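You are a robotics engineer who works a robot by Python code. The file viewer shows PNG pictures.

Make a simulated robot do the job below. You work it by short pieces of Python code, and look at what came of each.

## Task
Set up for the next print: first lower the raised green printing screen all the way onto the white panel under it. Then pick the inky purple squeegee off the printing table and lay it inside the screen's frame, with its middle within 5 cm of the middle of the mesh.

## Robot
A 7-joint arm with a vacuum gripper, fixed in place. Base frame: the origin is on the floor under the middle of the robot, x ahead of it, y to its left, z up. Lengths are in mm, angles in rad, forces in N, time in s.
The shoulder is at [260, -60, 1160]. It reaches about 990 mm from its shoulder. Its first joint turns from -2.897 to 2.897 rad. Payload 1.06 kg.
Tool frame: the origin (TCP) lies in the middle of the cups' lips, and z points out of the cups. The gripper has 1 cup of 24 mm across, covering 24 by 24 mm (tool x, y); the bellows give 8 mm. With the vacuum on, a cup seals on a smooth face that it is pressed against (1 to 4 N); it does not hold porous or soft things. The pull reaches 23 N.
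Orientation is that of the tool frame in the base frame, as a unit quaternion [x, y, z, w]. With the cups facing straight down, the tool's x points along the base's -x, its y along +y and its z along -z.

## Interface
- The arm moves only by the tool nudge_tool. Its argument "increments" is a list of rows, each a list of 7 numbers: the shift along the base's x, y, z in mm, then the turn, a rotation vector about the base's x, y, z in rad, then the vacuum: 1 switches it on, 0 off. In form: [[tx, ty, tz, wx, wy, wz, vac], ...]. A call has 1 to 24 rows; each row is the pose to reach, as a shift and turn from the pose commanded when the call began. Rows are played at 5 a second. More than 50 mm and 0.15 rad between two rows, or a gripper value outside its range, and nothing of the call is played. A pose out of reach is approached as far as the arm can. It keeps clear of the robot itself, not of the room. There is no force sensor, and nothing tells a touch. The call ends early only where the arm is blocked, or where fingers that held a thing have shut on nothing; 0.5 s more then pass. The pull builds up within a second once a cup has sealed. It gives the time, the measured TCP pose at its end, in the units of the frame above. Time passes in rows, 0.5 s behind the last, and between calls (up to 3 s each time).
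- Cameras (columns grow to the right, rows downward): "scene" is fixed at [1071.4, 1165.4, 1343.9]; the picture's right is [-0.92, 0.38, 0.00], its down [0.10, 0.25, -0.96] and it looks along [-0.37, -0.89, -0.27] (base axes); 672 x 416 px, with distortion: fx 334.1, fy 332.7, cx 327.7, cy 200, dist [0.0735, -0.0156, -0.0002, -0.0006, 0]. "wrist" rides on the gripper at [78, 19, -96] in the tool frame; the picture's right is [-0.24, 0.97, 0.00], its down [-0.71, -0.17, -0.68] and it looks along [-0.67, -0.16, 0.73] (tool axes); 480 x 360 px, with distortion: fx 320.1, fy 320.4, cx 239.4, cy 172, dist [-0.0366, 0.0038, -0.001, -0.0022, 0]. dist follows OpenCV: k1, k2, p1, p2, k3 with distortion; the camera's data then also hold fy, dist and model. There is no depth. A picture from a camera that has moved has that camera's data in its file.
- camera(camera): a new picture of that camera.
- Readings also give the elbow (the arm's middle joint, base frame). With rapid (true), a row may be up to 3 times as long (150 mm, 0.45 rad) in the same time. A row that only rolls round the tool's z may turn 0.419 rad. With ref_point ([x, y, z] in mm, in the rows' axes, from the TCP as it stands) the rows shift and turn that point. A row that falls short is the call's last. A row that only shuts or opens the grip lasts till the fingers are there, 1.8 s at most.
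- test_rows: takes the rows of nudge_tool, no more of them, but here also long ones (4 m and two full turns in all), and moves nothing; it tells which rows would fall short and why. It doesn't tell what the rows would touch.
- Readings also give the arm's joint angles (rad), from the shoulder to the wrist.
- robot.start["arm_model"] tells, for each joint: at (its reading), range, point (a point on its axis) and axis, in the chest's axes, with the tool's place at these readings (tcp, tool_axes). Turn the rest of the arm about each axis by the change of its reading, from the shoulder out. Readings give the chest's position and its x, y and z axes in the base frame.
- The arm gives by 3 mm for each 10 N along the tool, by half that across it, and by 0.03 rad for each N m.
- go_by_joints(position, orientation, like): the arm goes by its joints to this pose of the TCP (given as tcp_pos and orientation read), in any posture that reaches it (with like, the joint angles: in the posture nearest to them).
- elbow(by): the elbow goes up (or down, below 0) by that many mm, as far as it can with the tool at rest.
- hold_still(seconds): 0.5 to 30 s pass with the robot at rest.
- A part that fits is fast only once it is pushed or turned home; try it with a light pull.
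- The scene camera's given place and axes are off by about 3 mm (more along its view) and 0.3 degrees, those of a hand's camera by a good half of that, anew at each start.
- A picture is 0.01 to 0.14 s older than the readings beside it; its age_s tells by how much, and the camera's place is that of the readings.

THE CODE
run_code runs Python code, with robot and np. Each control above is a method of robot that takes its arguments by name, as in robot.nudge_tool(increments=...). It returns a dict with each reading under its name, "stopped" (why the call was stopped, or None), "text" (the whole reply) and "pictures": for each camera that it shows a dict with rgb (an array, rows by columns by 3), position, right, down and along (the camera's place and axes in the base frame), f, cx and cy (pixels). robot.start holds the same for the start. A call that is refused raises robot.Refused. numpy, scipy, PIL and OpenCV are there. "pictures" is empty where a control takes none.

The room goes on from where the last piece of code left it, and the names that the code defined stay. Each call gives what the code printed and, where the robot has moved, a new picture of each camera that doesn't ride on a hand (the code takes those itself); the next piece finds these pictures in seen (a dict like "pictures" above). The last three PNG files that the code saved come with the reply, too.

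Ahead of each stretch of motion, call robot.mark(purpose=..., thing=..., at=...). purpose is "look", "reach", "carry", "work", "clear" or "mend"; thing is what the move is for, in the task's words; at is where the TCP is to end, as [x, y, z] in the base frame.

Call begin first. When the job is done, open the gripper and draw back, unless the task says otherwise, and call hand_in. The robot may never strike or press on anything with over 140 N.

Request:
begin()

```text
The code runs in /workdir/runs/start0.
clock: 0.0
tcp_pos: [319.4, 260.0, 1403.4]
orientation: [0.0, 1.0, 0.0, 0.0]
joint angles: [-1.482, -0.211, 0.094, 1.806, 0.019, 1.545, 1.573]
elbow: [251.5, -108.8, 1573.8]
chest position: [260.5, -0.4, 1160.1]
chest axes: [[1.0, 0.0, -0.0007], [0.0, 1.0, 0.0], [0.0007, 0.0, 1.0]]
at 0 s; pictures: scene
```

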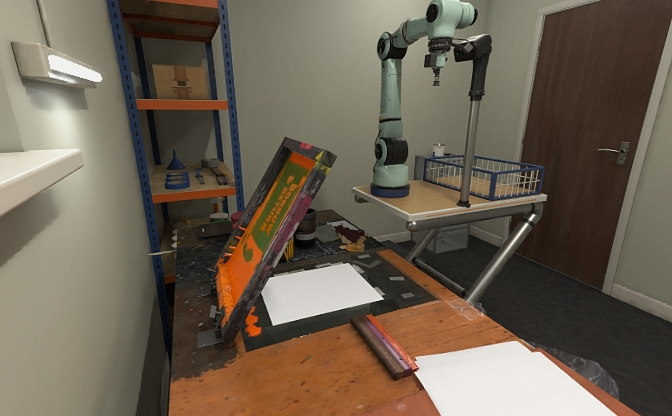

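```python
import cv2, json
from PIL import Image
print(robot.start.keys())
print(robot.start['text'])
print(robot.start['arm_model'])
s=robot.camera(camera='scene'); w=robot.camera(camera='wrist')
S0=s['pictures']['scene']; W0=w['pictures']['wrist']
print({k:v for k,v in S0.items() if k!='rgb'})
print({k:v for k,v in W0.items() if k!='rgb'})
Image.fromarray(S0['rgb']).resize((1680,1040),Image.LANCZOS).save('s0.png')
Image.fromarray(W0['rgb']).resize((1200,900),Image.LANCZOS).save('w0.png')
```

```text
dict_keys(['stopped', 'text', 'clock', 'tcp_pos', 'orientation', 'joint angles', 'elbow', 'chest position', 'chest axes', 'pictures', 'arm_model'])
clock: 0.0
tcp_pos: [319.4, 260.0, 1403.4]
orientation: [0.0, 1.0, 0.0, 0.0]
joint angles: [-1.482, -0.211, 0.094, 1.806, 0.019, 1.545, 1.573]
elbow: [251.5, -108.8, 1573.8]
chest position: [260.5, -0.4, 1160.1]
chest axes: [[1.0, 0.0, -0.0007], [0.0, 1.0, 0.0], [0.0007, 0.0, 1.0]]
{'at': [-1.48144, -0.21084, 0.09355, 1.80676, 0.01955, 1.54479, 1.57237], 'range': [[-2.86234, 2.86234], [-1.46608, 2.05949], [-2.56563, 2.56563], [0.03491, 2.56563], [-2.86234, 2.86234], [-2.00713, 2.00713], [-3.00197, 3.00197]], 'point': [[-0.7, -60.0, -149.5], [-0.9, -60.0, 0.5], [-3.3, -85.9, 121.8], [-9.1, -107.6, 413.0], [-10.1, 10.7, 449.5], [57.6, 260.1, 443.0], [57.6, 260.1, 373.0]], 'axis': [[0.0007, 0.0, -1.0], [-0.996, 0.0893, -0.0007], [-0.0194, -0.2085, 0.9778], [-0.9998, -0.0022, -0.0203], [-0.0016, 0.9997, -0.026], [-1.0, -0.0016, -0.0008], [0.0008, 0.0, -1.0]], 'slides': [False, False, False, False, False, False, False], 'tcp': [57.7, 260.1, 245.0], 'tool_axes': [[-1.0, -0.0001, -0.0008], [-0.0001, 1.0, 0.0], [0.0008, 0.0, -1.0]]}
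{'position': array([1071.4, 1165.4, 1343.9]), 'right': array([-0.9238,  0.3828,  0.    ]), 'down': array([ 0.1026,  0.2476, -0.9634]), 'along': array([-0.3688, -0.89  , -0.268 ]), 'f': 334.1, 'cx': 327.7, 'cy': 200.0, 'fy': 332.7, 'dist': array([ 0.0735, -0.0156, -0.0002, -0.0006,  0.    ]), 'model': 'radial', 'age_s': 0.047}
{'position': array([ 241.9,  279.3, 1499.2]), 'right': array([2.359e-01, 9.718e-01, 5.000e-04]), 'down': array([ 0.7082, -0.1724,  0.6846]), 'along': array([ 0.6654, -0.1612, -0.7289]), 'f': 320.1, 'cx': 239.4, 'cy': 172.0, 'fy': 320.4, 'dist': array([-0.0366,  0.0038, -0.001 , -0.0022,  0.    ]), 'model': 'radial', 'age_s': 0.048}
at 0 s; pictures: s0.png, w0.png
```

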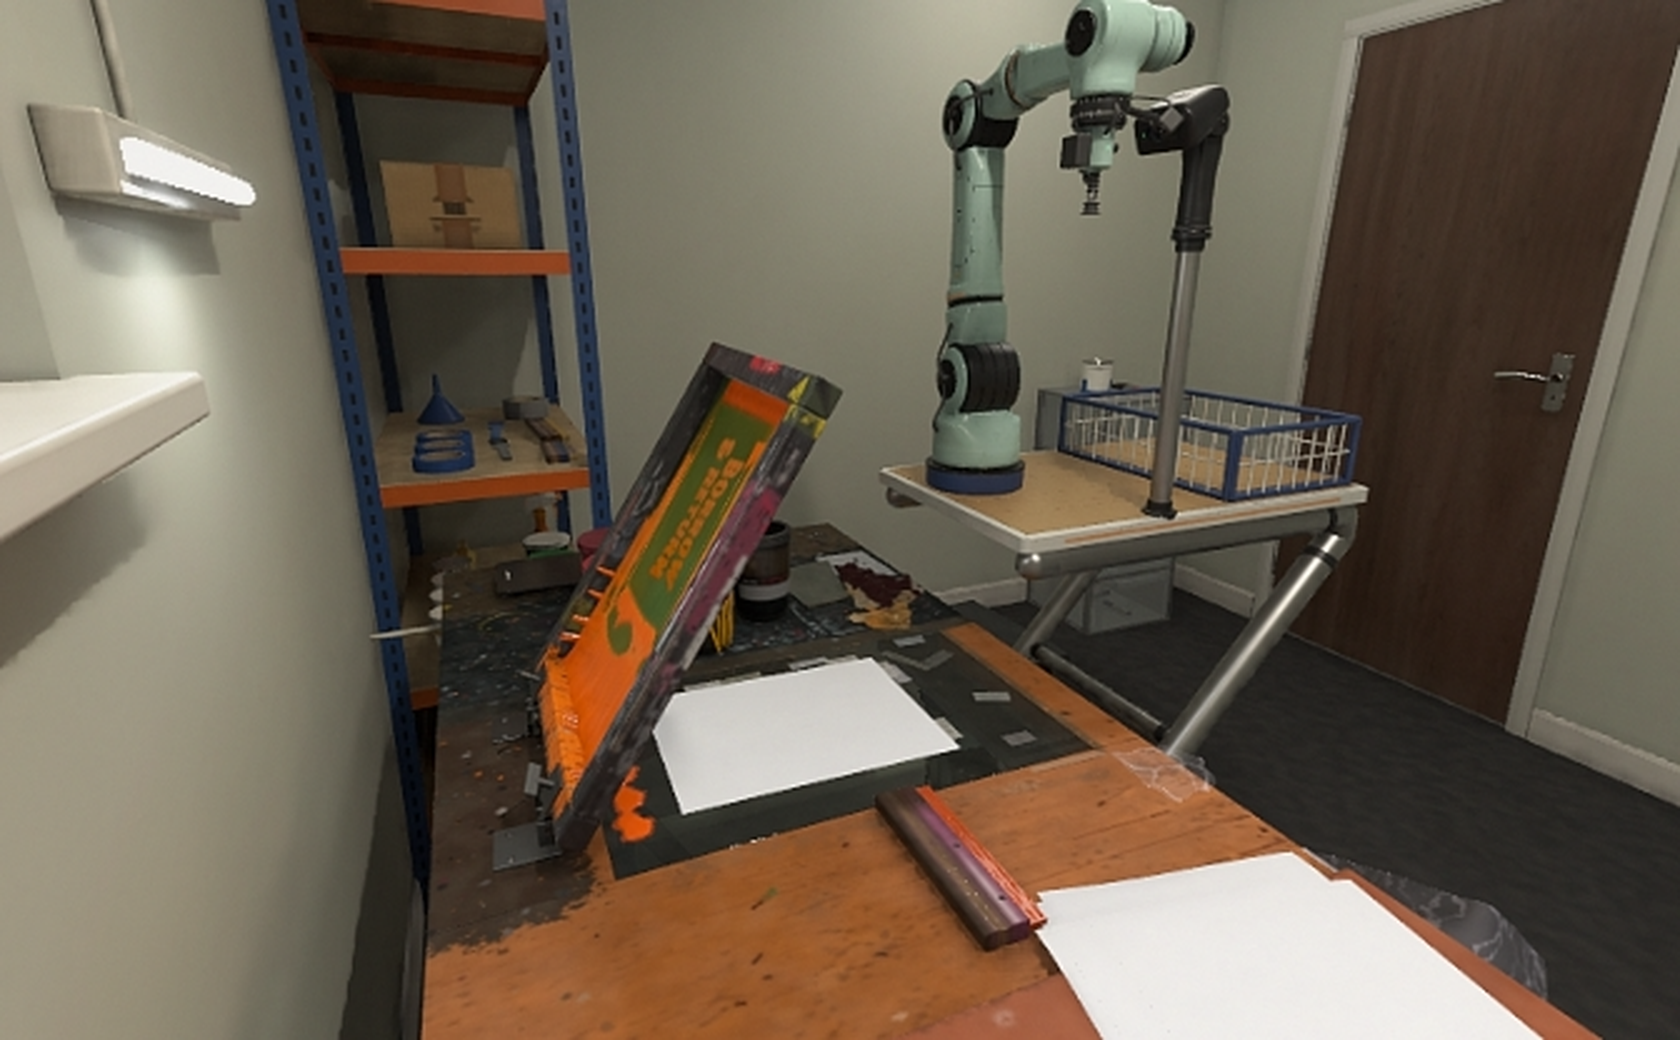

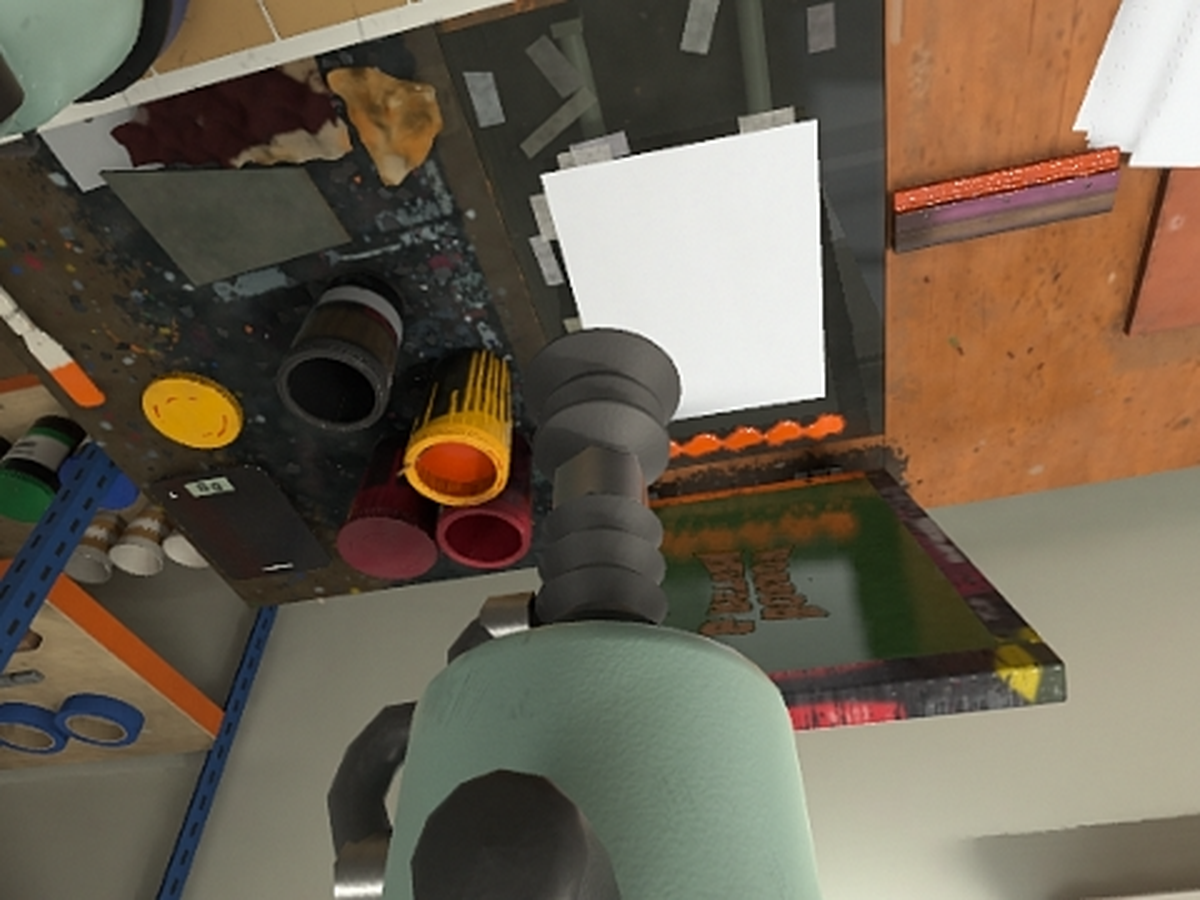

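```python
def KD(p):
    return np.array([[p['f'],0,p['cx']],[0,p.get('fy',p['f']),p['cy']],[0,0,1.]]), np.array(p['dist'],float)
def RR(p):
    return np.array([p['right'],p['down'],p['along']],float)
def ray(p,uv):
    K,D=KD(p)
    n=cv2.undistortPointsIter(np.array([[uv]],float),K,D,None,None,(3,100,1e-9))[0,0] if hasattr(cv2,'undistortPointsIter') else cv2.undistortPoints(np.array([[uv]],float),K,D)[0,0]
    d=RR(p).T@np.array([n[0],n[1],1.]); return np.array(p['position'],float), d/np.linalg.norm(d)
def proj(p,X):
    K,D=KD(p); X=np.atleast_2d(np.array(X,float))
    Xc=(X-p['position'])@RR(p).T
    return cv2.projectPoints(Xc,np.zeros(3),np.zeros(3),K,D)[0][:,0]
def tri(*obs):
    A=np.zeros((3,3));b=np.zeros(3)
    for p,uv in obs:
        o,d=ray(p,uv);M=np.eye(3)-np.outer(d,d);A+=M;b+=M@o
    X=np.linalg.solve(A,b)
    return X,[np.round(proj(p,X)[0]-uv,1) for p,uv in obs]
def onz(p,uv,z):
    o,d=ray(p,uv);return o+d*(z-o[2])/d[2]
def crop(p,box,sc,name,pts=None,gamma=1.0,step=10,lines=None):
    x0,y0,x1,y1=box
    im=p['rgb'][y0:y1,x0:x1]
    im=(255*(im/255.)**gamma).astype(np.uint8)
    im=cv2.resize(im,None,fx=sc,fy=sc,interpolation=cv2.INTER_CUBIC).copy()
    T=lambda u,v:(int(round((u-x0+.5)*sc-.5)),int(round((v-y0+.5)*sc-.5)))
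    for u in range((x0//step+1)*step,x1,step):
        a=T(u,y0)[0];cv2.line(im,(a,0),(a,8),(0,255,255),1);cv2.putText(im,str(u),(a-12,20),0,.38,(0,255,255),1)
        for v in range((y0//step+1)*step,y1,step):
            cv2.circle(im,T(u,v),1,(0,255,255),-1)
    for v in range((y0//step+1)*step,y1,step):
        a=T(x0,v)[1];cv2.line(im,(0,a),(8,a),(0,255,255),1);cv2.putText(im,str(v),(10,a+4),0,.38,(0,255,255),1)
    if pts is not None:
        for u,v in pts: cv2.drawMarker(im,T(u,v),(0,255,0),cv2.MARKER_CROSS,12,1)
    if lines is not None:
        for L in lines:
            for a,b in zip(L[:-1],L[1:]): cv2.line(im,T(*a),T(*b),(0,255,0),1,cv2.LINE_AA)
    Image.fromarray(im).save(name)
crop(S0,(190,125,350,355),5,'a.png',gamma=.7)
crop(S0,(240,250,450,390),6,'b.png',gamma=.8)
crop(W0,(200,30,470,310),4,'c.png',gamma=.7)
```

```text
at 0 s; pictures: a.png, b.png, c.png
```

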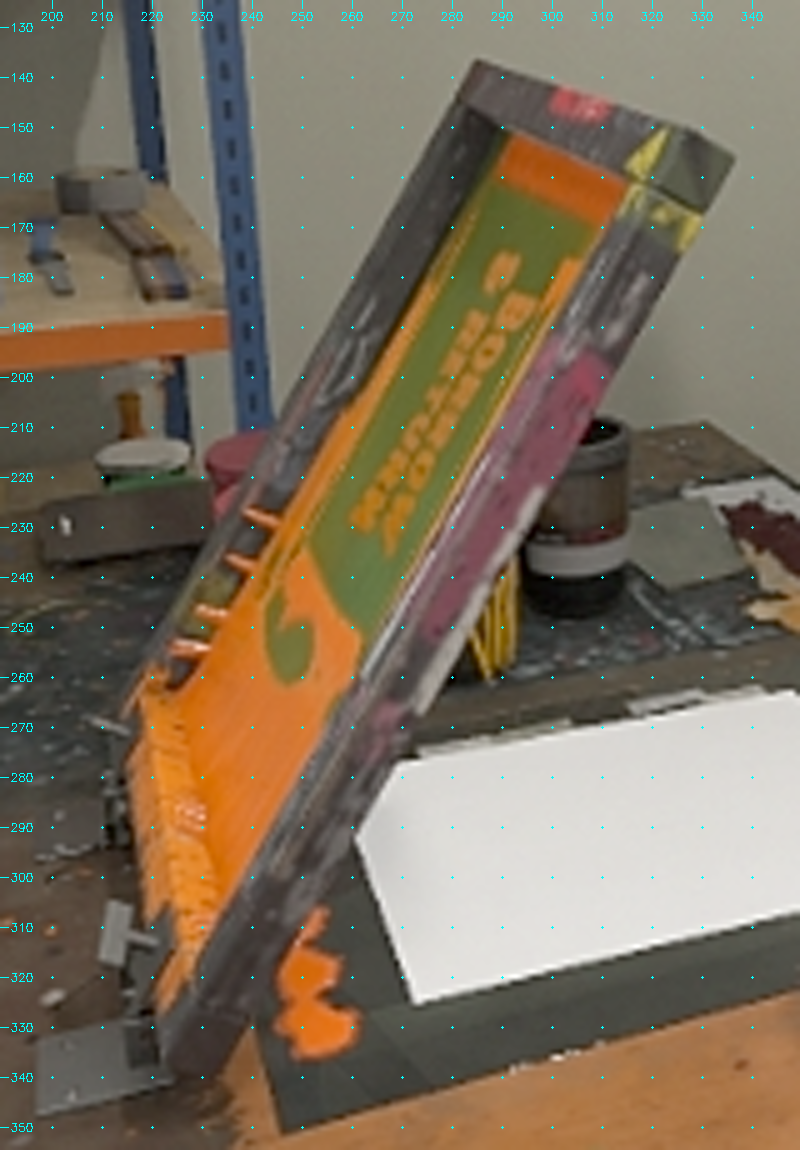

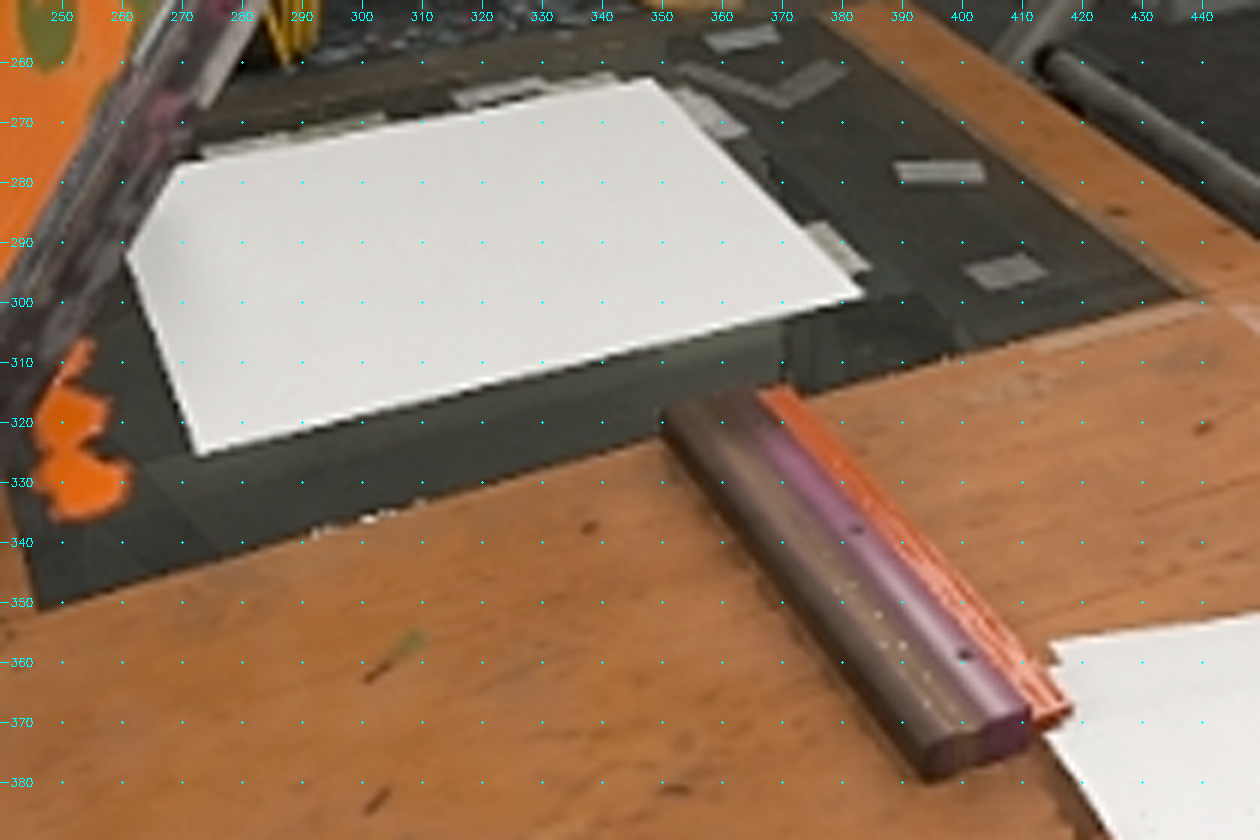

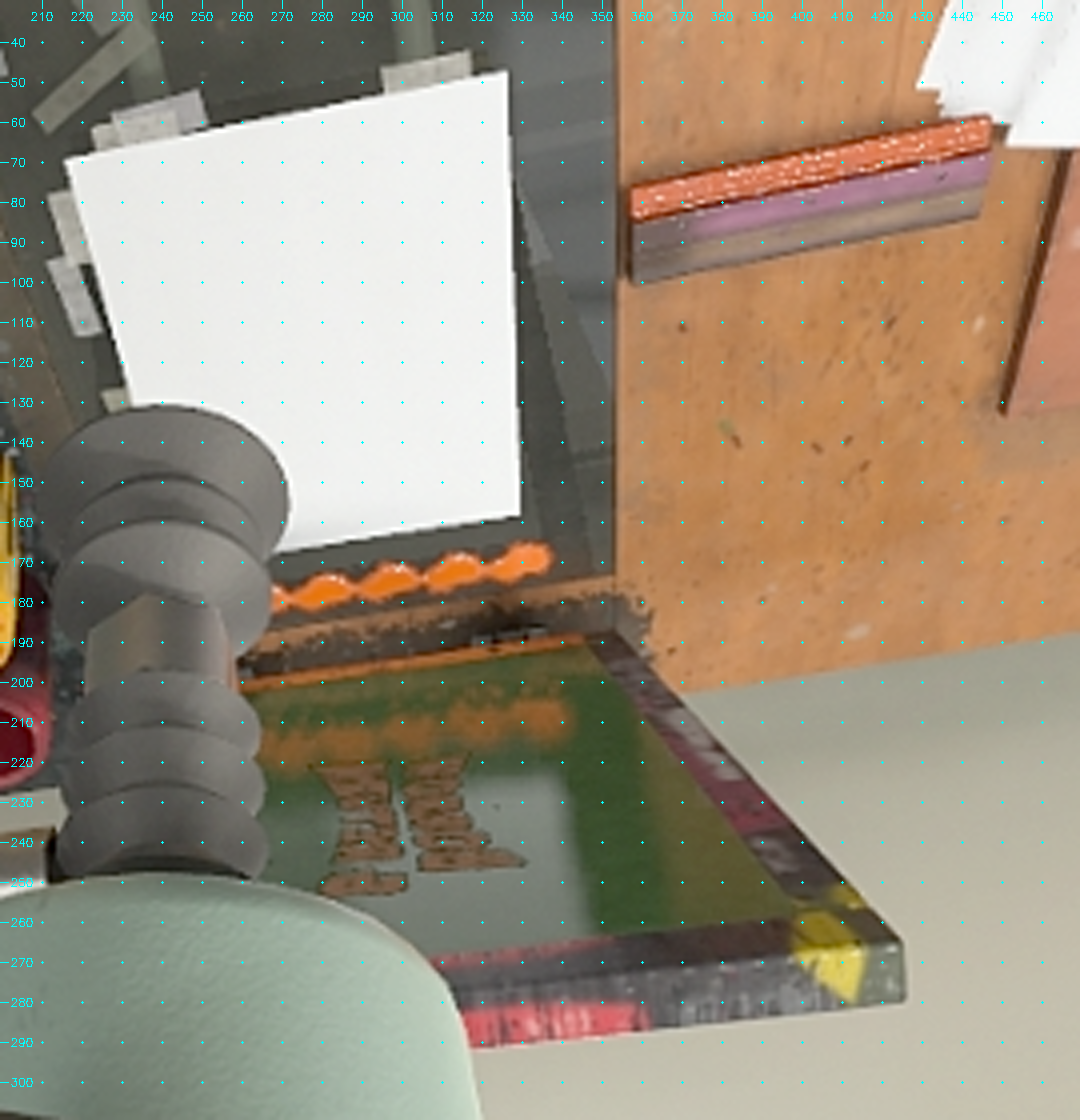

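```python
np.set_printoptions(precision=3,suppress=True)
for n,a,b in [('p1',(348.3,262.5),(215.5,69.2)),('p2',(383.8,298.6),(326.3,47)),('p3',(272.5,325.3),(329.5,158)),
 ('fr_under',(336.7,156.3),(425,265)),('fr_top',(326.5,149.5),(426,279.5)),('fr_hinge',(232,342),(353,186)),
 ('mat',(246,351.3),(353,173.5)),('spot',(338,337.5),(370,111.3)),('green',(308,356.5),(381,136)),
 ('sq_blade1',(371.5,313.8),(357.5,76)),('sq_blade2',(418.5,367.5),(447,58.5)),('screw2',(400.5,358.6),(435,73.5)),('screw1',(382.4,337.7),(402.5,79.5)),
 ('sq_h1',(350.5,317.5),(357.5,100.5)),('sq_h2',(393.5,374),(444,83.3))]:
    print(n,*tri((S0,a),(W0,b)))
crop(S0,(270,125,345,200),13,'a.png',gamma=.7,step=5)
crop(S0,(190,255,275,355),10,'b.png',gamma=.6,step=5)
crop(W0,(345,45,460,115),11,'c.png',gamma=.8,step=5)
```

```text
p1 [561.667 142.73  782.416] [array([0.7, 0.4]), array([-0.5,  1.2])]
p2 [568.547 401.758 782.965] [array([1. , 0.4]), array([-0.8,  1.3])]
p3 [908.62  393.398 779.925] [array([0.5, 0.4]), array([-0.2,  0.6])]
fr_under [ 756.872  462.694 1233.71 ] [array([0.4, 0.4]), array([-0.1,  0.8])]
fr_top [ 780.888  462.093 1248.725] [array([0.8, 1.2]), array([-0.2,  2. ])]
fr_hinge [1017.544  455.269  807.933] [array([0.7, 0.6]), array([-0.3,  0.6])]
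mat [989.341 462.741 780.025] [array([0.2, 0.2]), array([-0.1,  0.2])]
spot [768.14  505.863 780.832] [array([0.7, 0.4]), array([-0.4,  0.6])]
green [859.33  539.175 780.989] [array([0.8, 0.5]), array([-0.4,  0.6])]
sq_blade1 [650.37  468.726 794.367] [array([0.9, 0.4]), array([-0.6,  0.9])]
sq_blade2 [652.356 673.445 793.595] [array([0.8, 0.2]), array([-0.6,  0.6])]
screw2 [679.992 646.601 803.043] [array([1. , 0.3]), array([-0.7,  0.8])]
screw1 [679.727 572.21  802.033] [array([1.1, 0.4]), array([-0.7,  1. ])]
sq_h1 [714.703 468.079 799.434] [array([0.7, 0.3]), array([-0.4,  0.7])]
sq_h2 [715.462 674.542 798.665] [array([1.4, 0.5]), array([-0.9,  1. ])]
at 0 s; pictures: a.png, b.png, c.png
```

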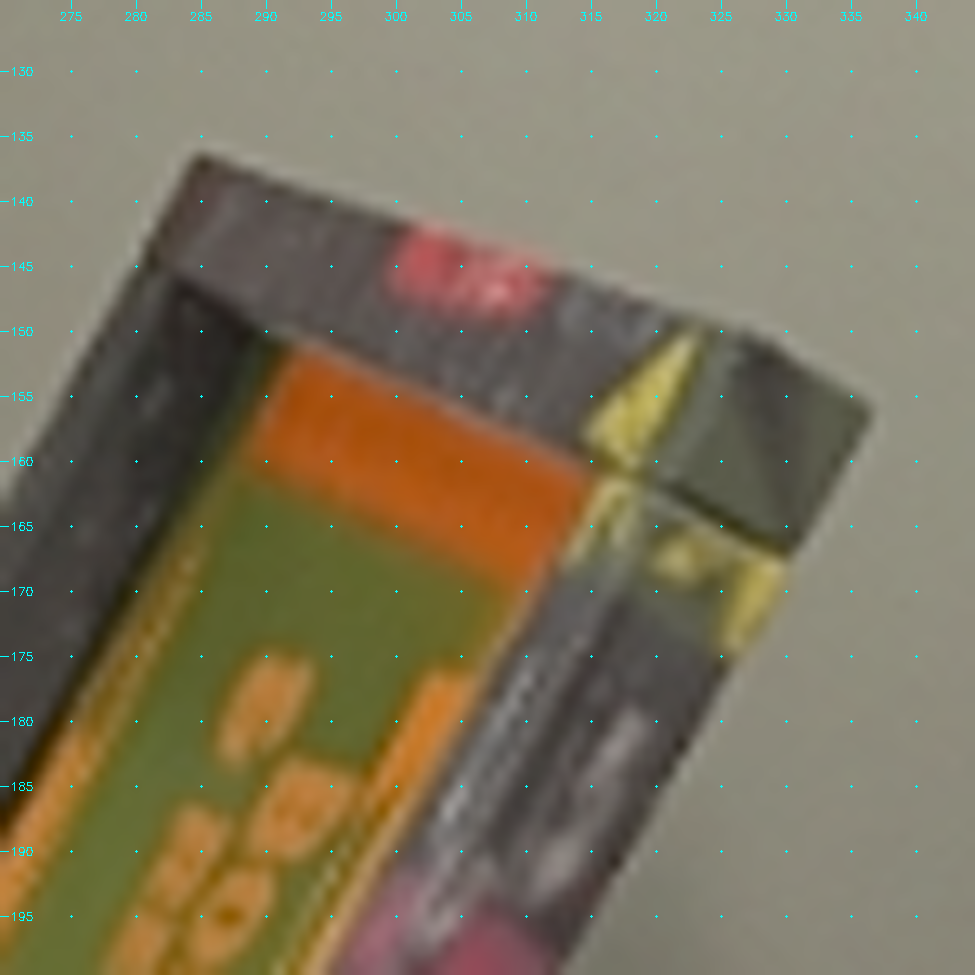

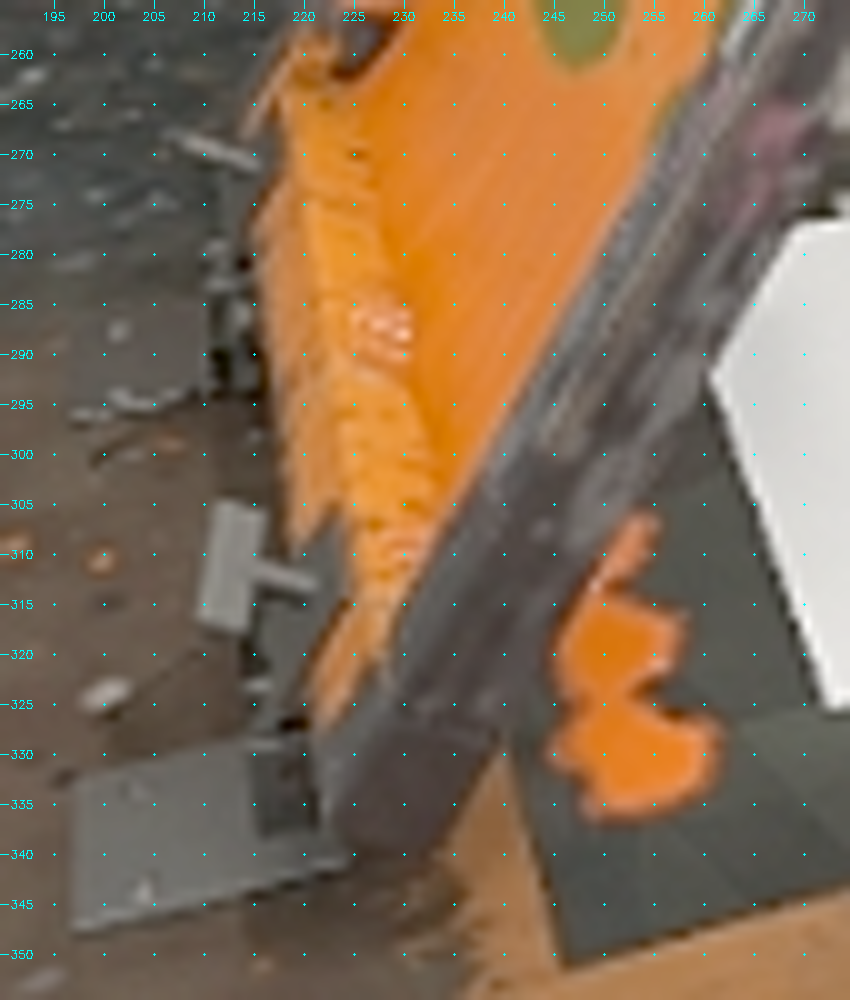

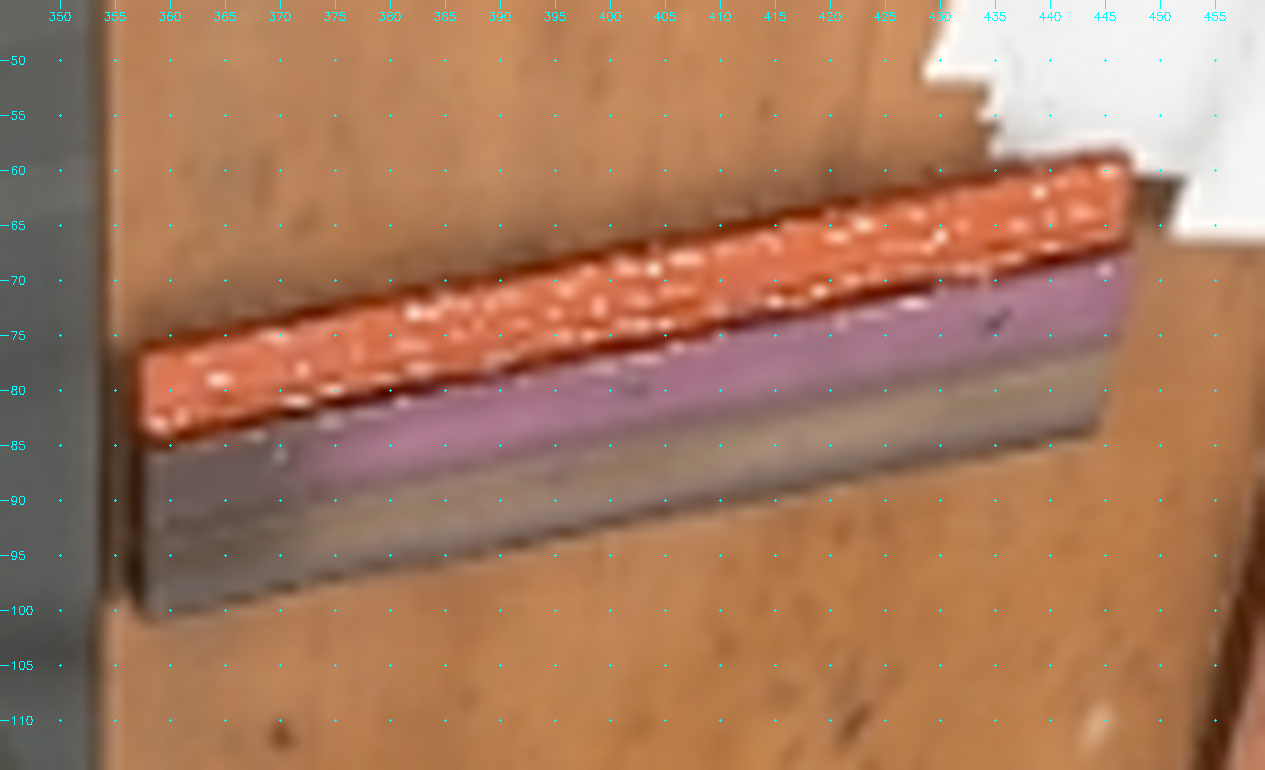

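```python
from scipy.spatial.transform import Rotation as Rot
from scipy.optimize import least_squares
yaw=np.radians(-1.45)
U=np.array([np.cos(yaw),np.sin(yaw),0]);V=np.array([-np.sin(yaw),np.cos(yaw),0]);Z=np.array([0,0,1.])
def onpl(p,uv,P,n):
    o,d=ray(p,uv);return o+d*((np.array(P)-o)@n)/(d@n)
tf=lambda X:np.array([X@U,X@V,X[2]])
P=np.array([756.9,462.7,1233.7])
for n,uv in [('under tip',(336.7,156.3)),('top tip',(326.5,149.5)),('under joint',(330.2,167.3)),('top joint',(319.5,161.3)),('under joint2',(239.5,327.5)),('top joint2',(229,324.5)),('under end',(232,340.5)),('top end',(222,337))]:
    print(n,tf(onpl(S0,uv,P,V)))
for n,uv in [('pl',(196.5,347.5)),('pl',(196.5,332)),('pl',(224,341)),('ear',(215.5,338.5)),('ear',(221.5,337.5)),('pl2',(196.5,296)),('ear2',(211,294.5)),('ear2',(215.5,294))]:
    print(n,tf(onz(S0,uv,783)))
a=np.radians(58.5); nrm=np.sin(a)*U+np.cos(a)*Z
Pt=onpl(S0,(326.5,149.5),P,V)
for n,uv in [('far tip',(284.7,136.2)),('far inner',(283,146)),('near inner',(314.5,160.5)),('red a',(301.5,141.8)),('red b',(312,145.3))]:
    print(n,tf(onpl(S0,uv,Pt,nrm)))
print(tri((S0,(312,145.3)),(W0,(362,287))))
Pe=onz(S0,(215.5,338.5),783)
for uv in [(214.5,329.5),(221,328.5),(218,331)]: print('ear top',tf(onpl(S0,uv,Pe,V)))
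# average several pictures to lower the grain
def avgpic(cam,n=8):
    ps=[robot.camera(camera=cam)['pictures'][cam] for i in range(n)]
    p=dict(ps[0]);p['rgb']=np.mean([q['rgb'] for q in ps],0).round().astype(np.uint8);return p
Sa=avgpic('scene',4)
crop(Sa,(192,295,247,352),18,'a.png',gamma=.5,step=5)
crop(Sa,(405,0,505,100),10,'b.png',gamma=.7,step=5)
crop(W0,(295,170,375,215),14,'c.png',gamma=.6,step=5)
```

```text
under tip [ 745.812  481.705 1234.791]
top tip [ 770.926  481.705 1251.501]
under joint [ 761.843  481.705 1210.146]
top joint [ 787.941  481.705 1225.562]
under joint2 [988.422 481.705 844.059]
top joint2 [1010.887  481.705  858.24 ]
under end [1006.956  481.705  814.57 ]
top end [1027.963  481.705  830.18 ]
pl [1085.389  432.432  783.   ]
pl [1085.282  371.506  783.   ]
pl [1023.214  433.733  783.   ]
ear [1041.979  416.139  783.   ]
ear [1027.994  417.939  783.   ]
pl2 [1084.652  190.778  783.   ]
ear2 [1043.767  198.628  783.   ]
ear2 [1030.902  200.869  783.   ]
far tip [ 771.14    96.074 1251.153]
far inner [ 787.803  136.383 1223.961]
near inner [ 788.612  448.582 1222.641]
red a [ 771.371  287.684 1250.775]
red b [ 771.495  380.009 1250.573]
(array([ 779.184,  359.756, 1248.095]), [array([0.6, 0.9]), array([-0.1,  1.7])])
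ear top [1042.479  416.139  808.835]
ear top [1027.418  416.139  807.391]
ear top [1034.794  416.139  802.363]
at 0 s; pictures: a.png, b.png, c.png
```

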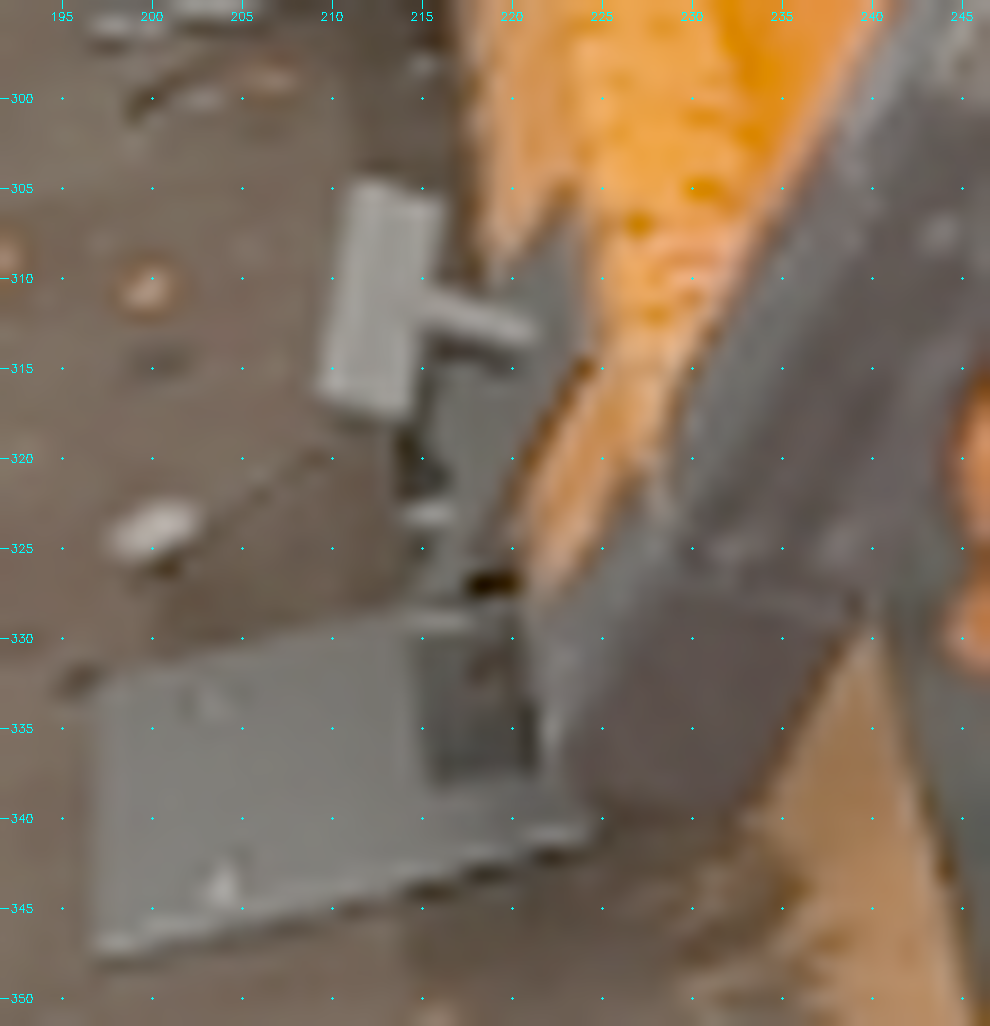

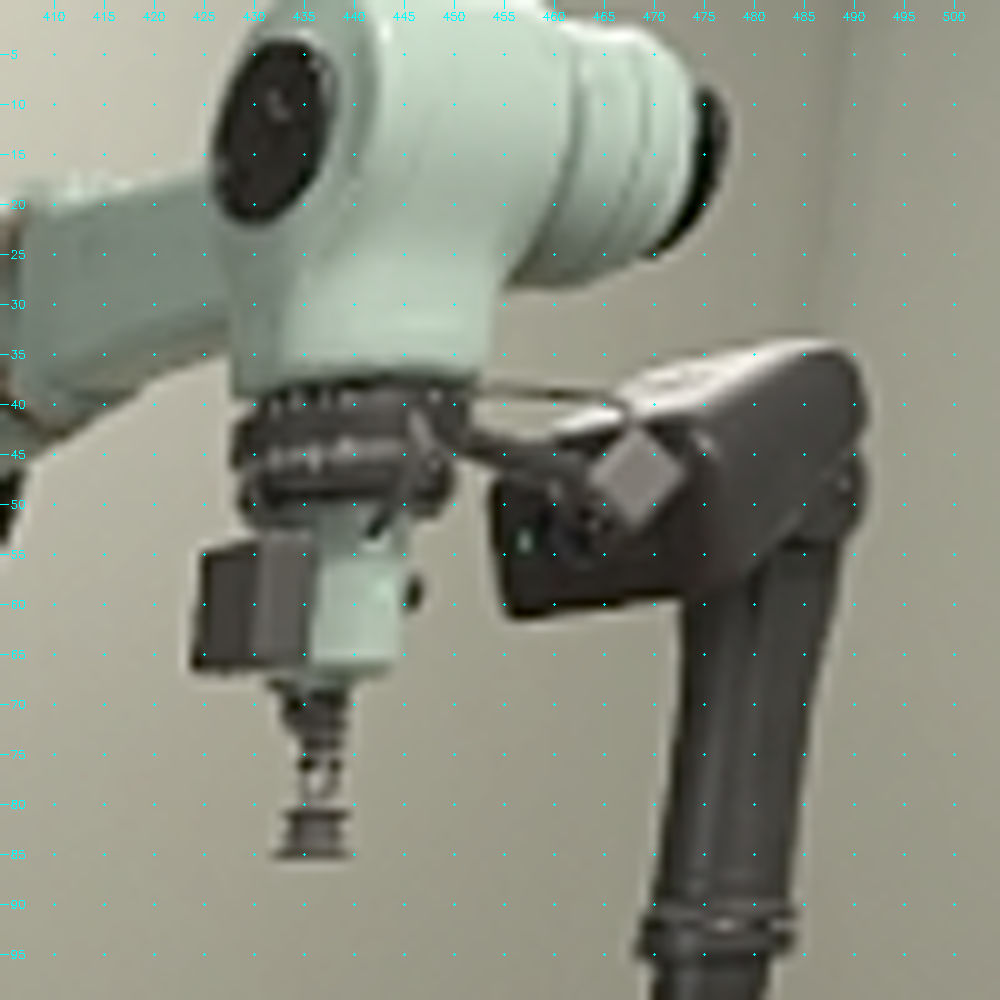

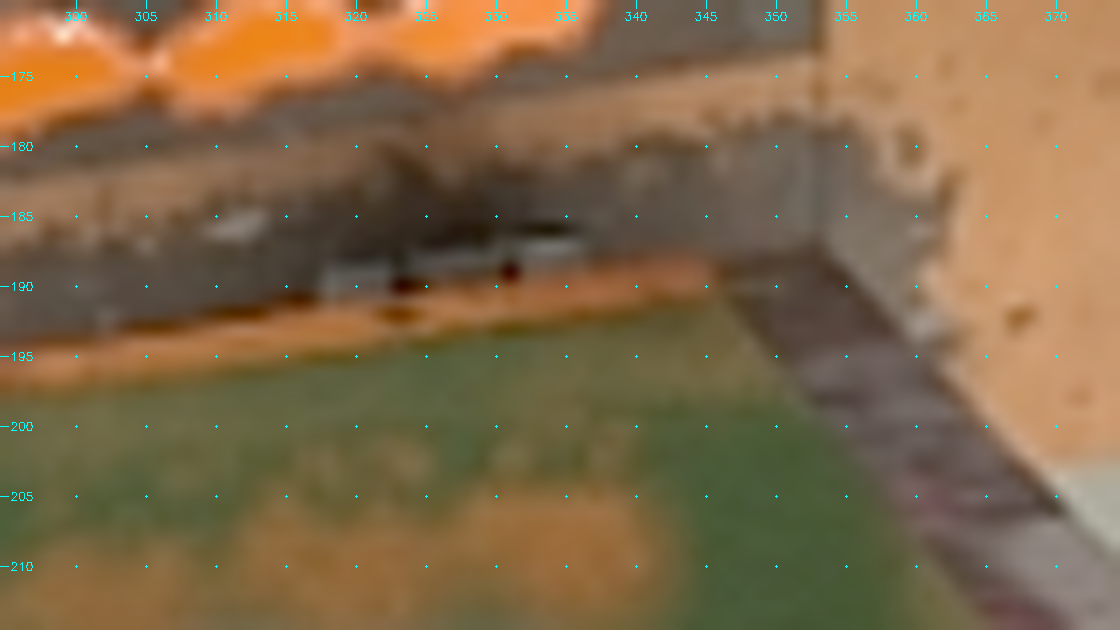

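```python
AM=robot.start['arm_model'];CP=np.array(robot.start['chest position']);CA=np.array(robot.start['chest axes']).T
q0=np.array(AM['at']);RG=np.array(AM['range'])
def fk(q,all=False):
    R=np.eye(3);t=np.zeros(3);pts=[]
    for i in range(7):
        p=np.array(AM['point'][i]);ax=np.array(AM['axis'][i]);ax=ax/np.linalg.norm(ax)
        pts.append(CP+CA@(R@p+t))
        Ri=Rot.from_rotvec(ax*(q[i]-q0[i])).as_matrix()
        t=t+R@(p-Ri@p);R=R@Ri
    X=CP+CA@(R@np.array(AM['tcp'])+t);Rt=CA@R@np.array(AM['tool_axes']).T
    return (X,Rt,pts) if all else (X,Rt)
def ik(X,R,qs):
    def f(q):
        x,r=fk(q);return np.r_[x-X,300*Rot.from_matrix(r@R.as_matrix().T).as_rotvec(),0.5*(q-qs)]
    s=least_squares(f,np.clip(qs,RG[:,0]+1e-3,RG[:,1]-1e-3),bounds=(RG[:,0],RG[:,1]))
    return s.x,np.linalg.norm(s.fun[:6])
R0=Rot.from_quat([0,1,0,0])
H=np.array([1035.,802.])
def scr(adeg,e,n,v):
    a=np.radians(adeg)
    return (H[0]-e*np.cos(a)+n*np.sin(a))*U+v*V+(H[1]+e*np.sin(a)+n*np.cos(a))*Z
def tilt(tdeg,roll=0): return Rot.from_rotvec(V*np.radians(tdeg))*Rot.from_rotvec(Z*roll)*R0
for v in (150,220,287):
  for adeg,tl in [(61,20),(61,25),(61,30),(58,25),(58,30),(58,35),(58,58),(50,40),(50,50),(45,45),(40,40),(20,20),(0,0)]:
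    q,err=ik(scr(adeg,504,11,v),tilt(tl),np.array([-.5,.6,0.1,1,0,1.8,.5]))
    print(v,adeg,tl,scr(adeg,504,11,v).round(),q.round(2),round(err,1))
```

```text
150 61 20 [ 804.  130. 1248.] [-0.36  0.61  0.08  1.16  0.11  1.69  0.43] 0.0
150 61 25 [ 804.  130. 1248.] [-0.34  0.66  0.1   1.09  0.13  1.79  0.43] 0.0
150 61 30 [ 804.  130. 1248.] [-0.33  0.71  0.12  1.02  0.16  1.89  0.45] 0.0
150 58 25 [ 781.  130. 1235.] [-0.36  0.6   0.08  1.22  0.15  1.71  0.43] 0.0
150 58 30 [ 781.  130. 1235.] [-0.34  0.65  0.1   1.16  0.17  1.81  0.44] 0.0
150 58 35 [ 781.  130. 1235.] [-0.33  0.69  0.12  1.1   0.2   1.91  0.45] 0.0
150 58 58 [ 781.  130. 1235.] [ 0.18  0.92  1.08  1.18 -0.01  2.01  0.96] 47.7
150 50 40 [ 723.  132. 1195.] [-0.35  0.61  0.1   1.37  0.25  1.79  0.43] 0.0
150 50 50 [ 723.  132. 1195.] [-0.32  0.69  0.12  1.28  0.3   1.95  0.45] 0.0
150 45 45 [ 690.  133. 1166.] [-0.36  0.61  0.1   1.49  0.29  1.75  0.41] 0.0
150 40 40 [ 660.  133. 1134.] [-0.4   0.55  0.09  1.66  0.28  1.55  0.4 ] 0.0
150 20 20 [569. 136. 985.] [-0.57  0.54  0.07  2.17  0.27  0.73  0.41] 0.0
150 0 0 [535. 137. 813.] [-0.76  0.92  0.05  2.31  0.42 -0.09  0.37] 0.0
220 61 20 [ 806.  200. 1248.] [-0.44  0.69  0.11  1.01  0.11  1.74  0.54] 0.0
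220 61 25 [ 806.  200. 1248.] [-0.42  0.74  0.14  0.94  0.14  1.84  0.56] 0.0
220 61 30 [ 806.  200. 1248.] [-0.4   0.79  0.17  0.85  0.17  1.95  0.58] 0.0
220 58 25 [ 783.  200. 1235.] [-0.44  0.67  0.12  1.09  0.16  1.75  0.55] 0.0
220 58 30 [ 783.  200. 1235.] [-0.42  0.72  0.14  1.02  0.19  1.85  0.56] 0.0
220 58 35 [ 783.  200. 1235.] [-0.4   0.77  0.16  0.95  0.22  1.95  0.58] 0.0
220 58 58 [ 783.  200. 1235.] [ 0.08  1.01  1.18  1.07 -0.04  2.01  1.11] 47.5
220 50 40 [ 725.  202. 1195.] [-0.43  0.68  0.14  1.24  0.29  1.82  0.55] 0.0
220 50 50 [ 725.  202. 1195.] [-0.4   0.76  0.17  1.15  0.35  1.98  0.58] 0.0
220 45 45 [ 692.  203. 1166.] [-0.44  0.67  0.15  1.36  0.33  1.77  0.54] 0.0
220 40 40 [ 661.  203. 1134.] [-0.48  0.61  0.13  1.55  0.31  1.58  0.51] 0.0
220 20 20 [571. 206. 985.] [-0.68  0.58  0.09  2.05  0.28  0.78  0.53] 0.0
220 0 0 [536. 206. 813.] [-0.95  0.93 -0.03  2.17  0.47  0.05  0.47] 0.0
287 61 20 [ 807.  267. 1248.] [-0.52  0.8   0.16  0.82  0.1   1.81  0.66] 0.0
287 61 25 [ 807.  267. 1248.] [-0.5   0.85  0.2   0.71  0.13  1.92  0.68] 0.0
287 61 30 [ 807.  267. 1248.] [-0.32  0.93  0.74  0.69 -0.17  2.01  0.86] 0.1
287 58 25 [ 784.  267. 1235.] [-0.51  0.77  0.16  0.9   0.16  1.82  0.66] 0.0
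287 58 30 [ 784.  267. 1235.] [-0.49  0.82  0.19  0.82  0.19  1.92  0.68] 0.0
287 58 35 [ 784.  267. 1235.] [-0.44  0.88  0.33  0.75  0.16  2.01  0.75] 0.0
287 58 58 [ 784.  267. 1235.] [-0.04  1.08  1.25  0.94 -0.09  2.01  1.22] 51.8
287 50 40 [ 726.  269. 1195.] [-0.5   0.77  0.19  1.08  0.31  1.85  0.67] 0.0
287 50 50 [ 726.  269. 1195.] [-0.44  0.85  0.27  0.98  0.37  2.01  0.74] 0.0
287 45 45 [ 693.  270. 1166.] [-0.5   0.75  0.19  1.21  0.36  1.8   0.66] 0.0
287 40 40 [ 663.  270. 1134.] [-0.55  0.69  0.17  1.4   0.34  1.61  0.62] 0.0
287 20 20 [572. 273. 985.] [-0.77  0.64  0.1   1.91  0.28  0.84  0.64] 0.0
287 0 0 [538. 273. 813.] [-1.1   0.96 -0.09  2.02  0.46  0.18  0.6 ] 0.0
at 0 s; pictures: none, as the robot has not moved
```

```python
from scipy.interpolate import CubicSpline
cmdP=np.array(robot.start['tcp_pos'],float);cmdR=Rot.from_quat(robot.start['orientation'])
def rows_of(poses):
    return [[*map(float,np.array(P)-cmdP),*map(float,(R*cmdR.inv()).as_rotvec()),int(v)] for P,R,v in poses]
def steps(poses):
    Ps=np.array([cmdP]+[p[0] for p in poses]);Rs=[cmdR]+[p[1] for p in poses]
    return np.linalg.norm(np.diff(Ps,axis=0),axis=1).round(1),np.round([(b*a.inv()).magnitude() for a,b in zip(Rs[:-1],Rs[1:])],3)
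def play(poses):
    global cmdP,cmdR,last
    last=robot.nudge_tool(increments=rows_of(poses))
    print(last['text']);print('stopped:',last['stopped'])
    cmdP=np.array(poses[-1][0],float);cmdR=poses[-1][1]
    print('cmd',cmdP,'err',np.array(last['tcp_pos'])-cmdP,(Rot.from_quat(last['orientation'])*cmdR.inv()).as_rotvec())
    return last
def bez(ctrl,n=400):
    from math import comb
    c=np.array(ctrl,float);k=len(c)-1;t=np.linspace(0,1,n)[:,None]
    return sum(comb(k,i)*t**i*(1-t)**(k-i)*c[i] for i in range(k+1))
def prof(n,acc=.25,dec=.35):
    t=np.linspace(0,1,1001);v=np.minimum(1,np.minimum(t/acc,(1-t)/dec));s=np.cumsum(v);s/=s[-1]
    return np.interp(np.arange(1,n+1)/n,t,s)
def along(path,fr):
    s=np.r_[0,np.cumsum(np.linalg.norm(np.diff(path,axis=0),axis=1))];s/=s[-1]
    return np.array([np.interp(fr,s,path[:,i]) for i in range(3)]).T
VC=230.
pre=scr(61,507,11,VC)
path=bez([cmdP,[620,230,1365],[800,210,1335],pre])
fr=prof(17);Ps=along(path,fr)
app=[(P,tilt(28*f),0) for P,f in zip(Ps,fr)]
print(Ps.round());print(steps(app))
print(robot.test_rows(increments=rows_of(app))['text'])
arc=[(scr(a,504,11,VC),tilt(t),0) for a,t in [(58,33),(54,39),(50,44),(46,46),(40,40),(30,30),(20,20),(10,10),(0,0)]]
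print(robot.test_rows(increments=rows_of(app[3::2]+[app[-1]]+arc))['text'])
for z in (960,980,1000):
    print(z,onz(S0,(408,217),z),onz(S0,(352,188),z),onz(W0,(15,52),z),onz(W0,(205,0),z))
```

```text
[[ 325.  259. 1403.]
 [ 340.  258. 1401.]
 [ 366.  255. 1397.]
 [ 403.  252. 1392.]
 [ 447.  247. 1386.]
 [ 491.  243. 1380.]
 [ 535.  238. 1373.]
 [ 579.  234. 1365.]
 [ 622.  229. 1357.]
 [ 665.  225. 1346.]
 [ 708.  220. 1333.]
 [ 746.  216. 1318.]
 [ 775.  213. 1301.]
 [ 793.  211. 1282.]
 [ 802.  210. 1265.]
 [ 804.  210. 1254.]
 [ 804.  210. 1251.]]
(array([ 5.4, 15.9, 26.4, 36.9, 44.4, 44.7, 44.7, 44.7, 44.7, 44.7, 44.7,
       41.3, 33.7, 26.2, 18.7, 11.2,  3.7]), array([0.005, 0.015, 0.024, 0.034, 0.041, 0.041, 0.041, 0.041, 0.041,
       0.041, 0.041, 0.038, 0.031, 0.024, 0.017, 0.01 , 0.003]))
every row is in reach
every row is in reach
960 [363.334 213.948 960.   ] [ 347.819 -268.206  960.   ] [ 365.826 -149.951  960.   ] [367.647 194.674 960.   ]
980 [400.222 263.516 980.   ] [ 385.516 -193.52   980.   ] [ 361.229 -134.029  980.   ] [362.983 197.813 980.   ]
1000 [ 437.11   313.084 1000.   ] [ 423.212 -118.833 1000.   ] [ 356.632 -118.107 1000.   ] [ 358.319  200.952 1000.   ]
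at 0 s; pictures: scene
```

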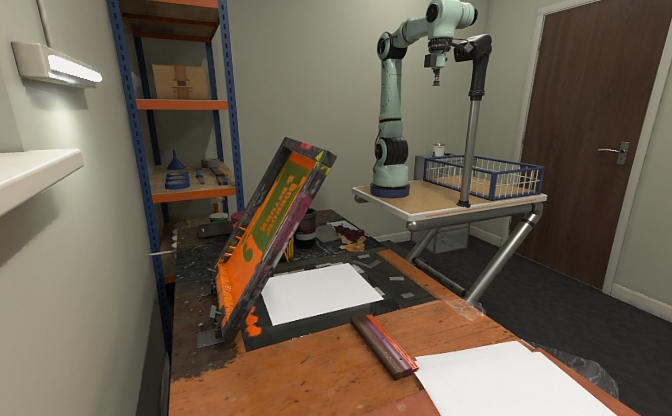

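```python
robot.mark(purpose='reach',thing='green printing screen',at=[float(x) for x in scr(58,504,11,VC).round()])
play(app)
W1=robot.camera(camera='wrist')['pictures']['wrist']
def railbox(a,n=11):
    return [np.array([scr(a,e,nn,v) for v in np.linspace(96,482,30)]) for e,nn in [(520,n),(488,n),(520,-17)]]
crop(W1,(0,0,480,360),2.5,'a.png',gamma=.7,step=20)
crop(W1,(0,0,480,360),2.5,'b.png',gamma=.7,step=20,lines=[proj(W1,L) for L in railbox(58.1)])
```

```text
clock: 4.5
tcp_pos: [803.0, 210.5, 1251.2]
orientation: [-0.002, 0.971, 0.008, -0.24]
joint angles: [-0.616, 0.812, -0.304, 0.82, 0.429, 1.972, 0.429]
elbow: [533.2, 118.6, 1415.9]
joints allow a turn about the tool's z of: [2.618, -3.665]
chest position: [261.0, -0.0, 1160.0]
chest axes: [[1.0, 0.0, -0.0012], [0.0, 1.0, -0.0004], [0.0012, 0.0004, 1.0]]
stopped: None
cmd [ 804.387  209.712 1250.765] err [-1.387  0.788  0.435] [ 0.005 -0.004  0.003]
at 4 s; pictures: scene, a.png, b.png
```

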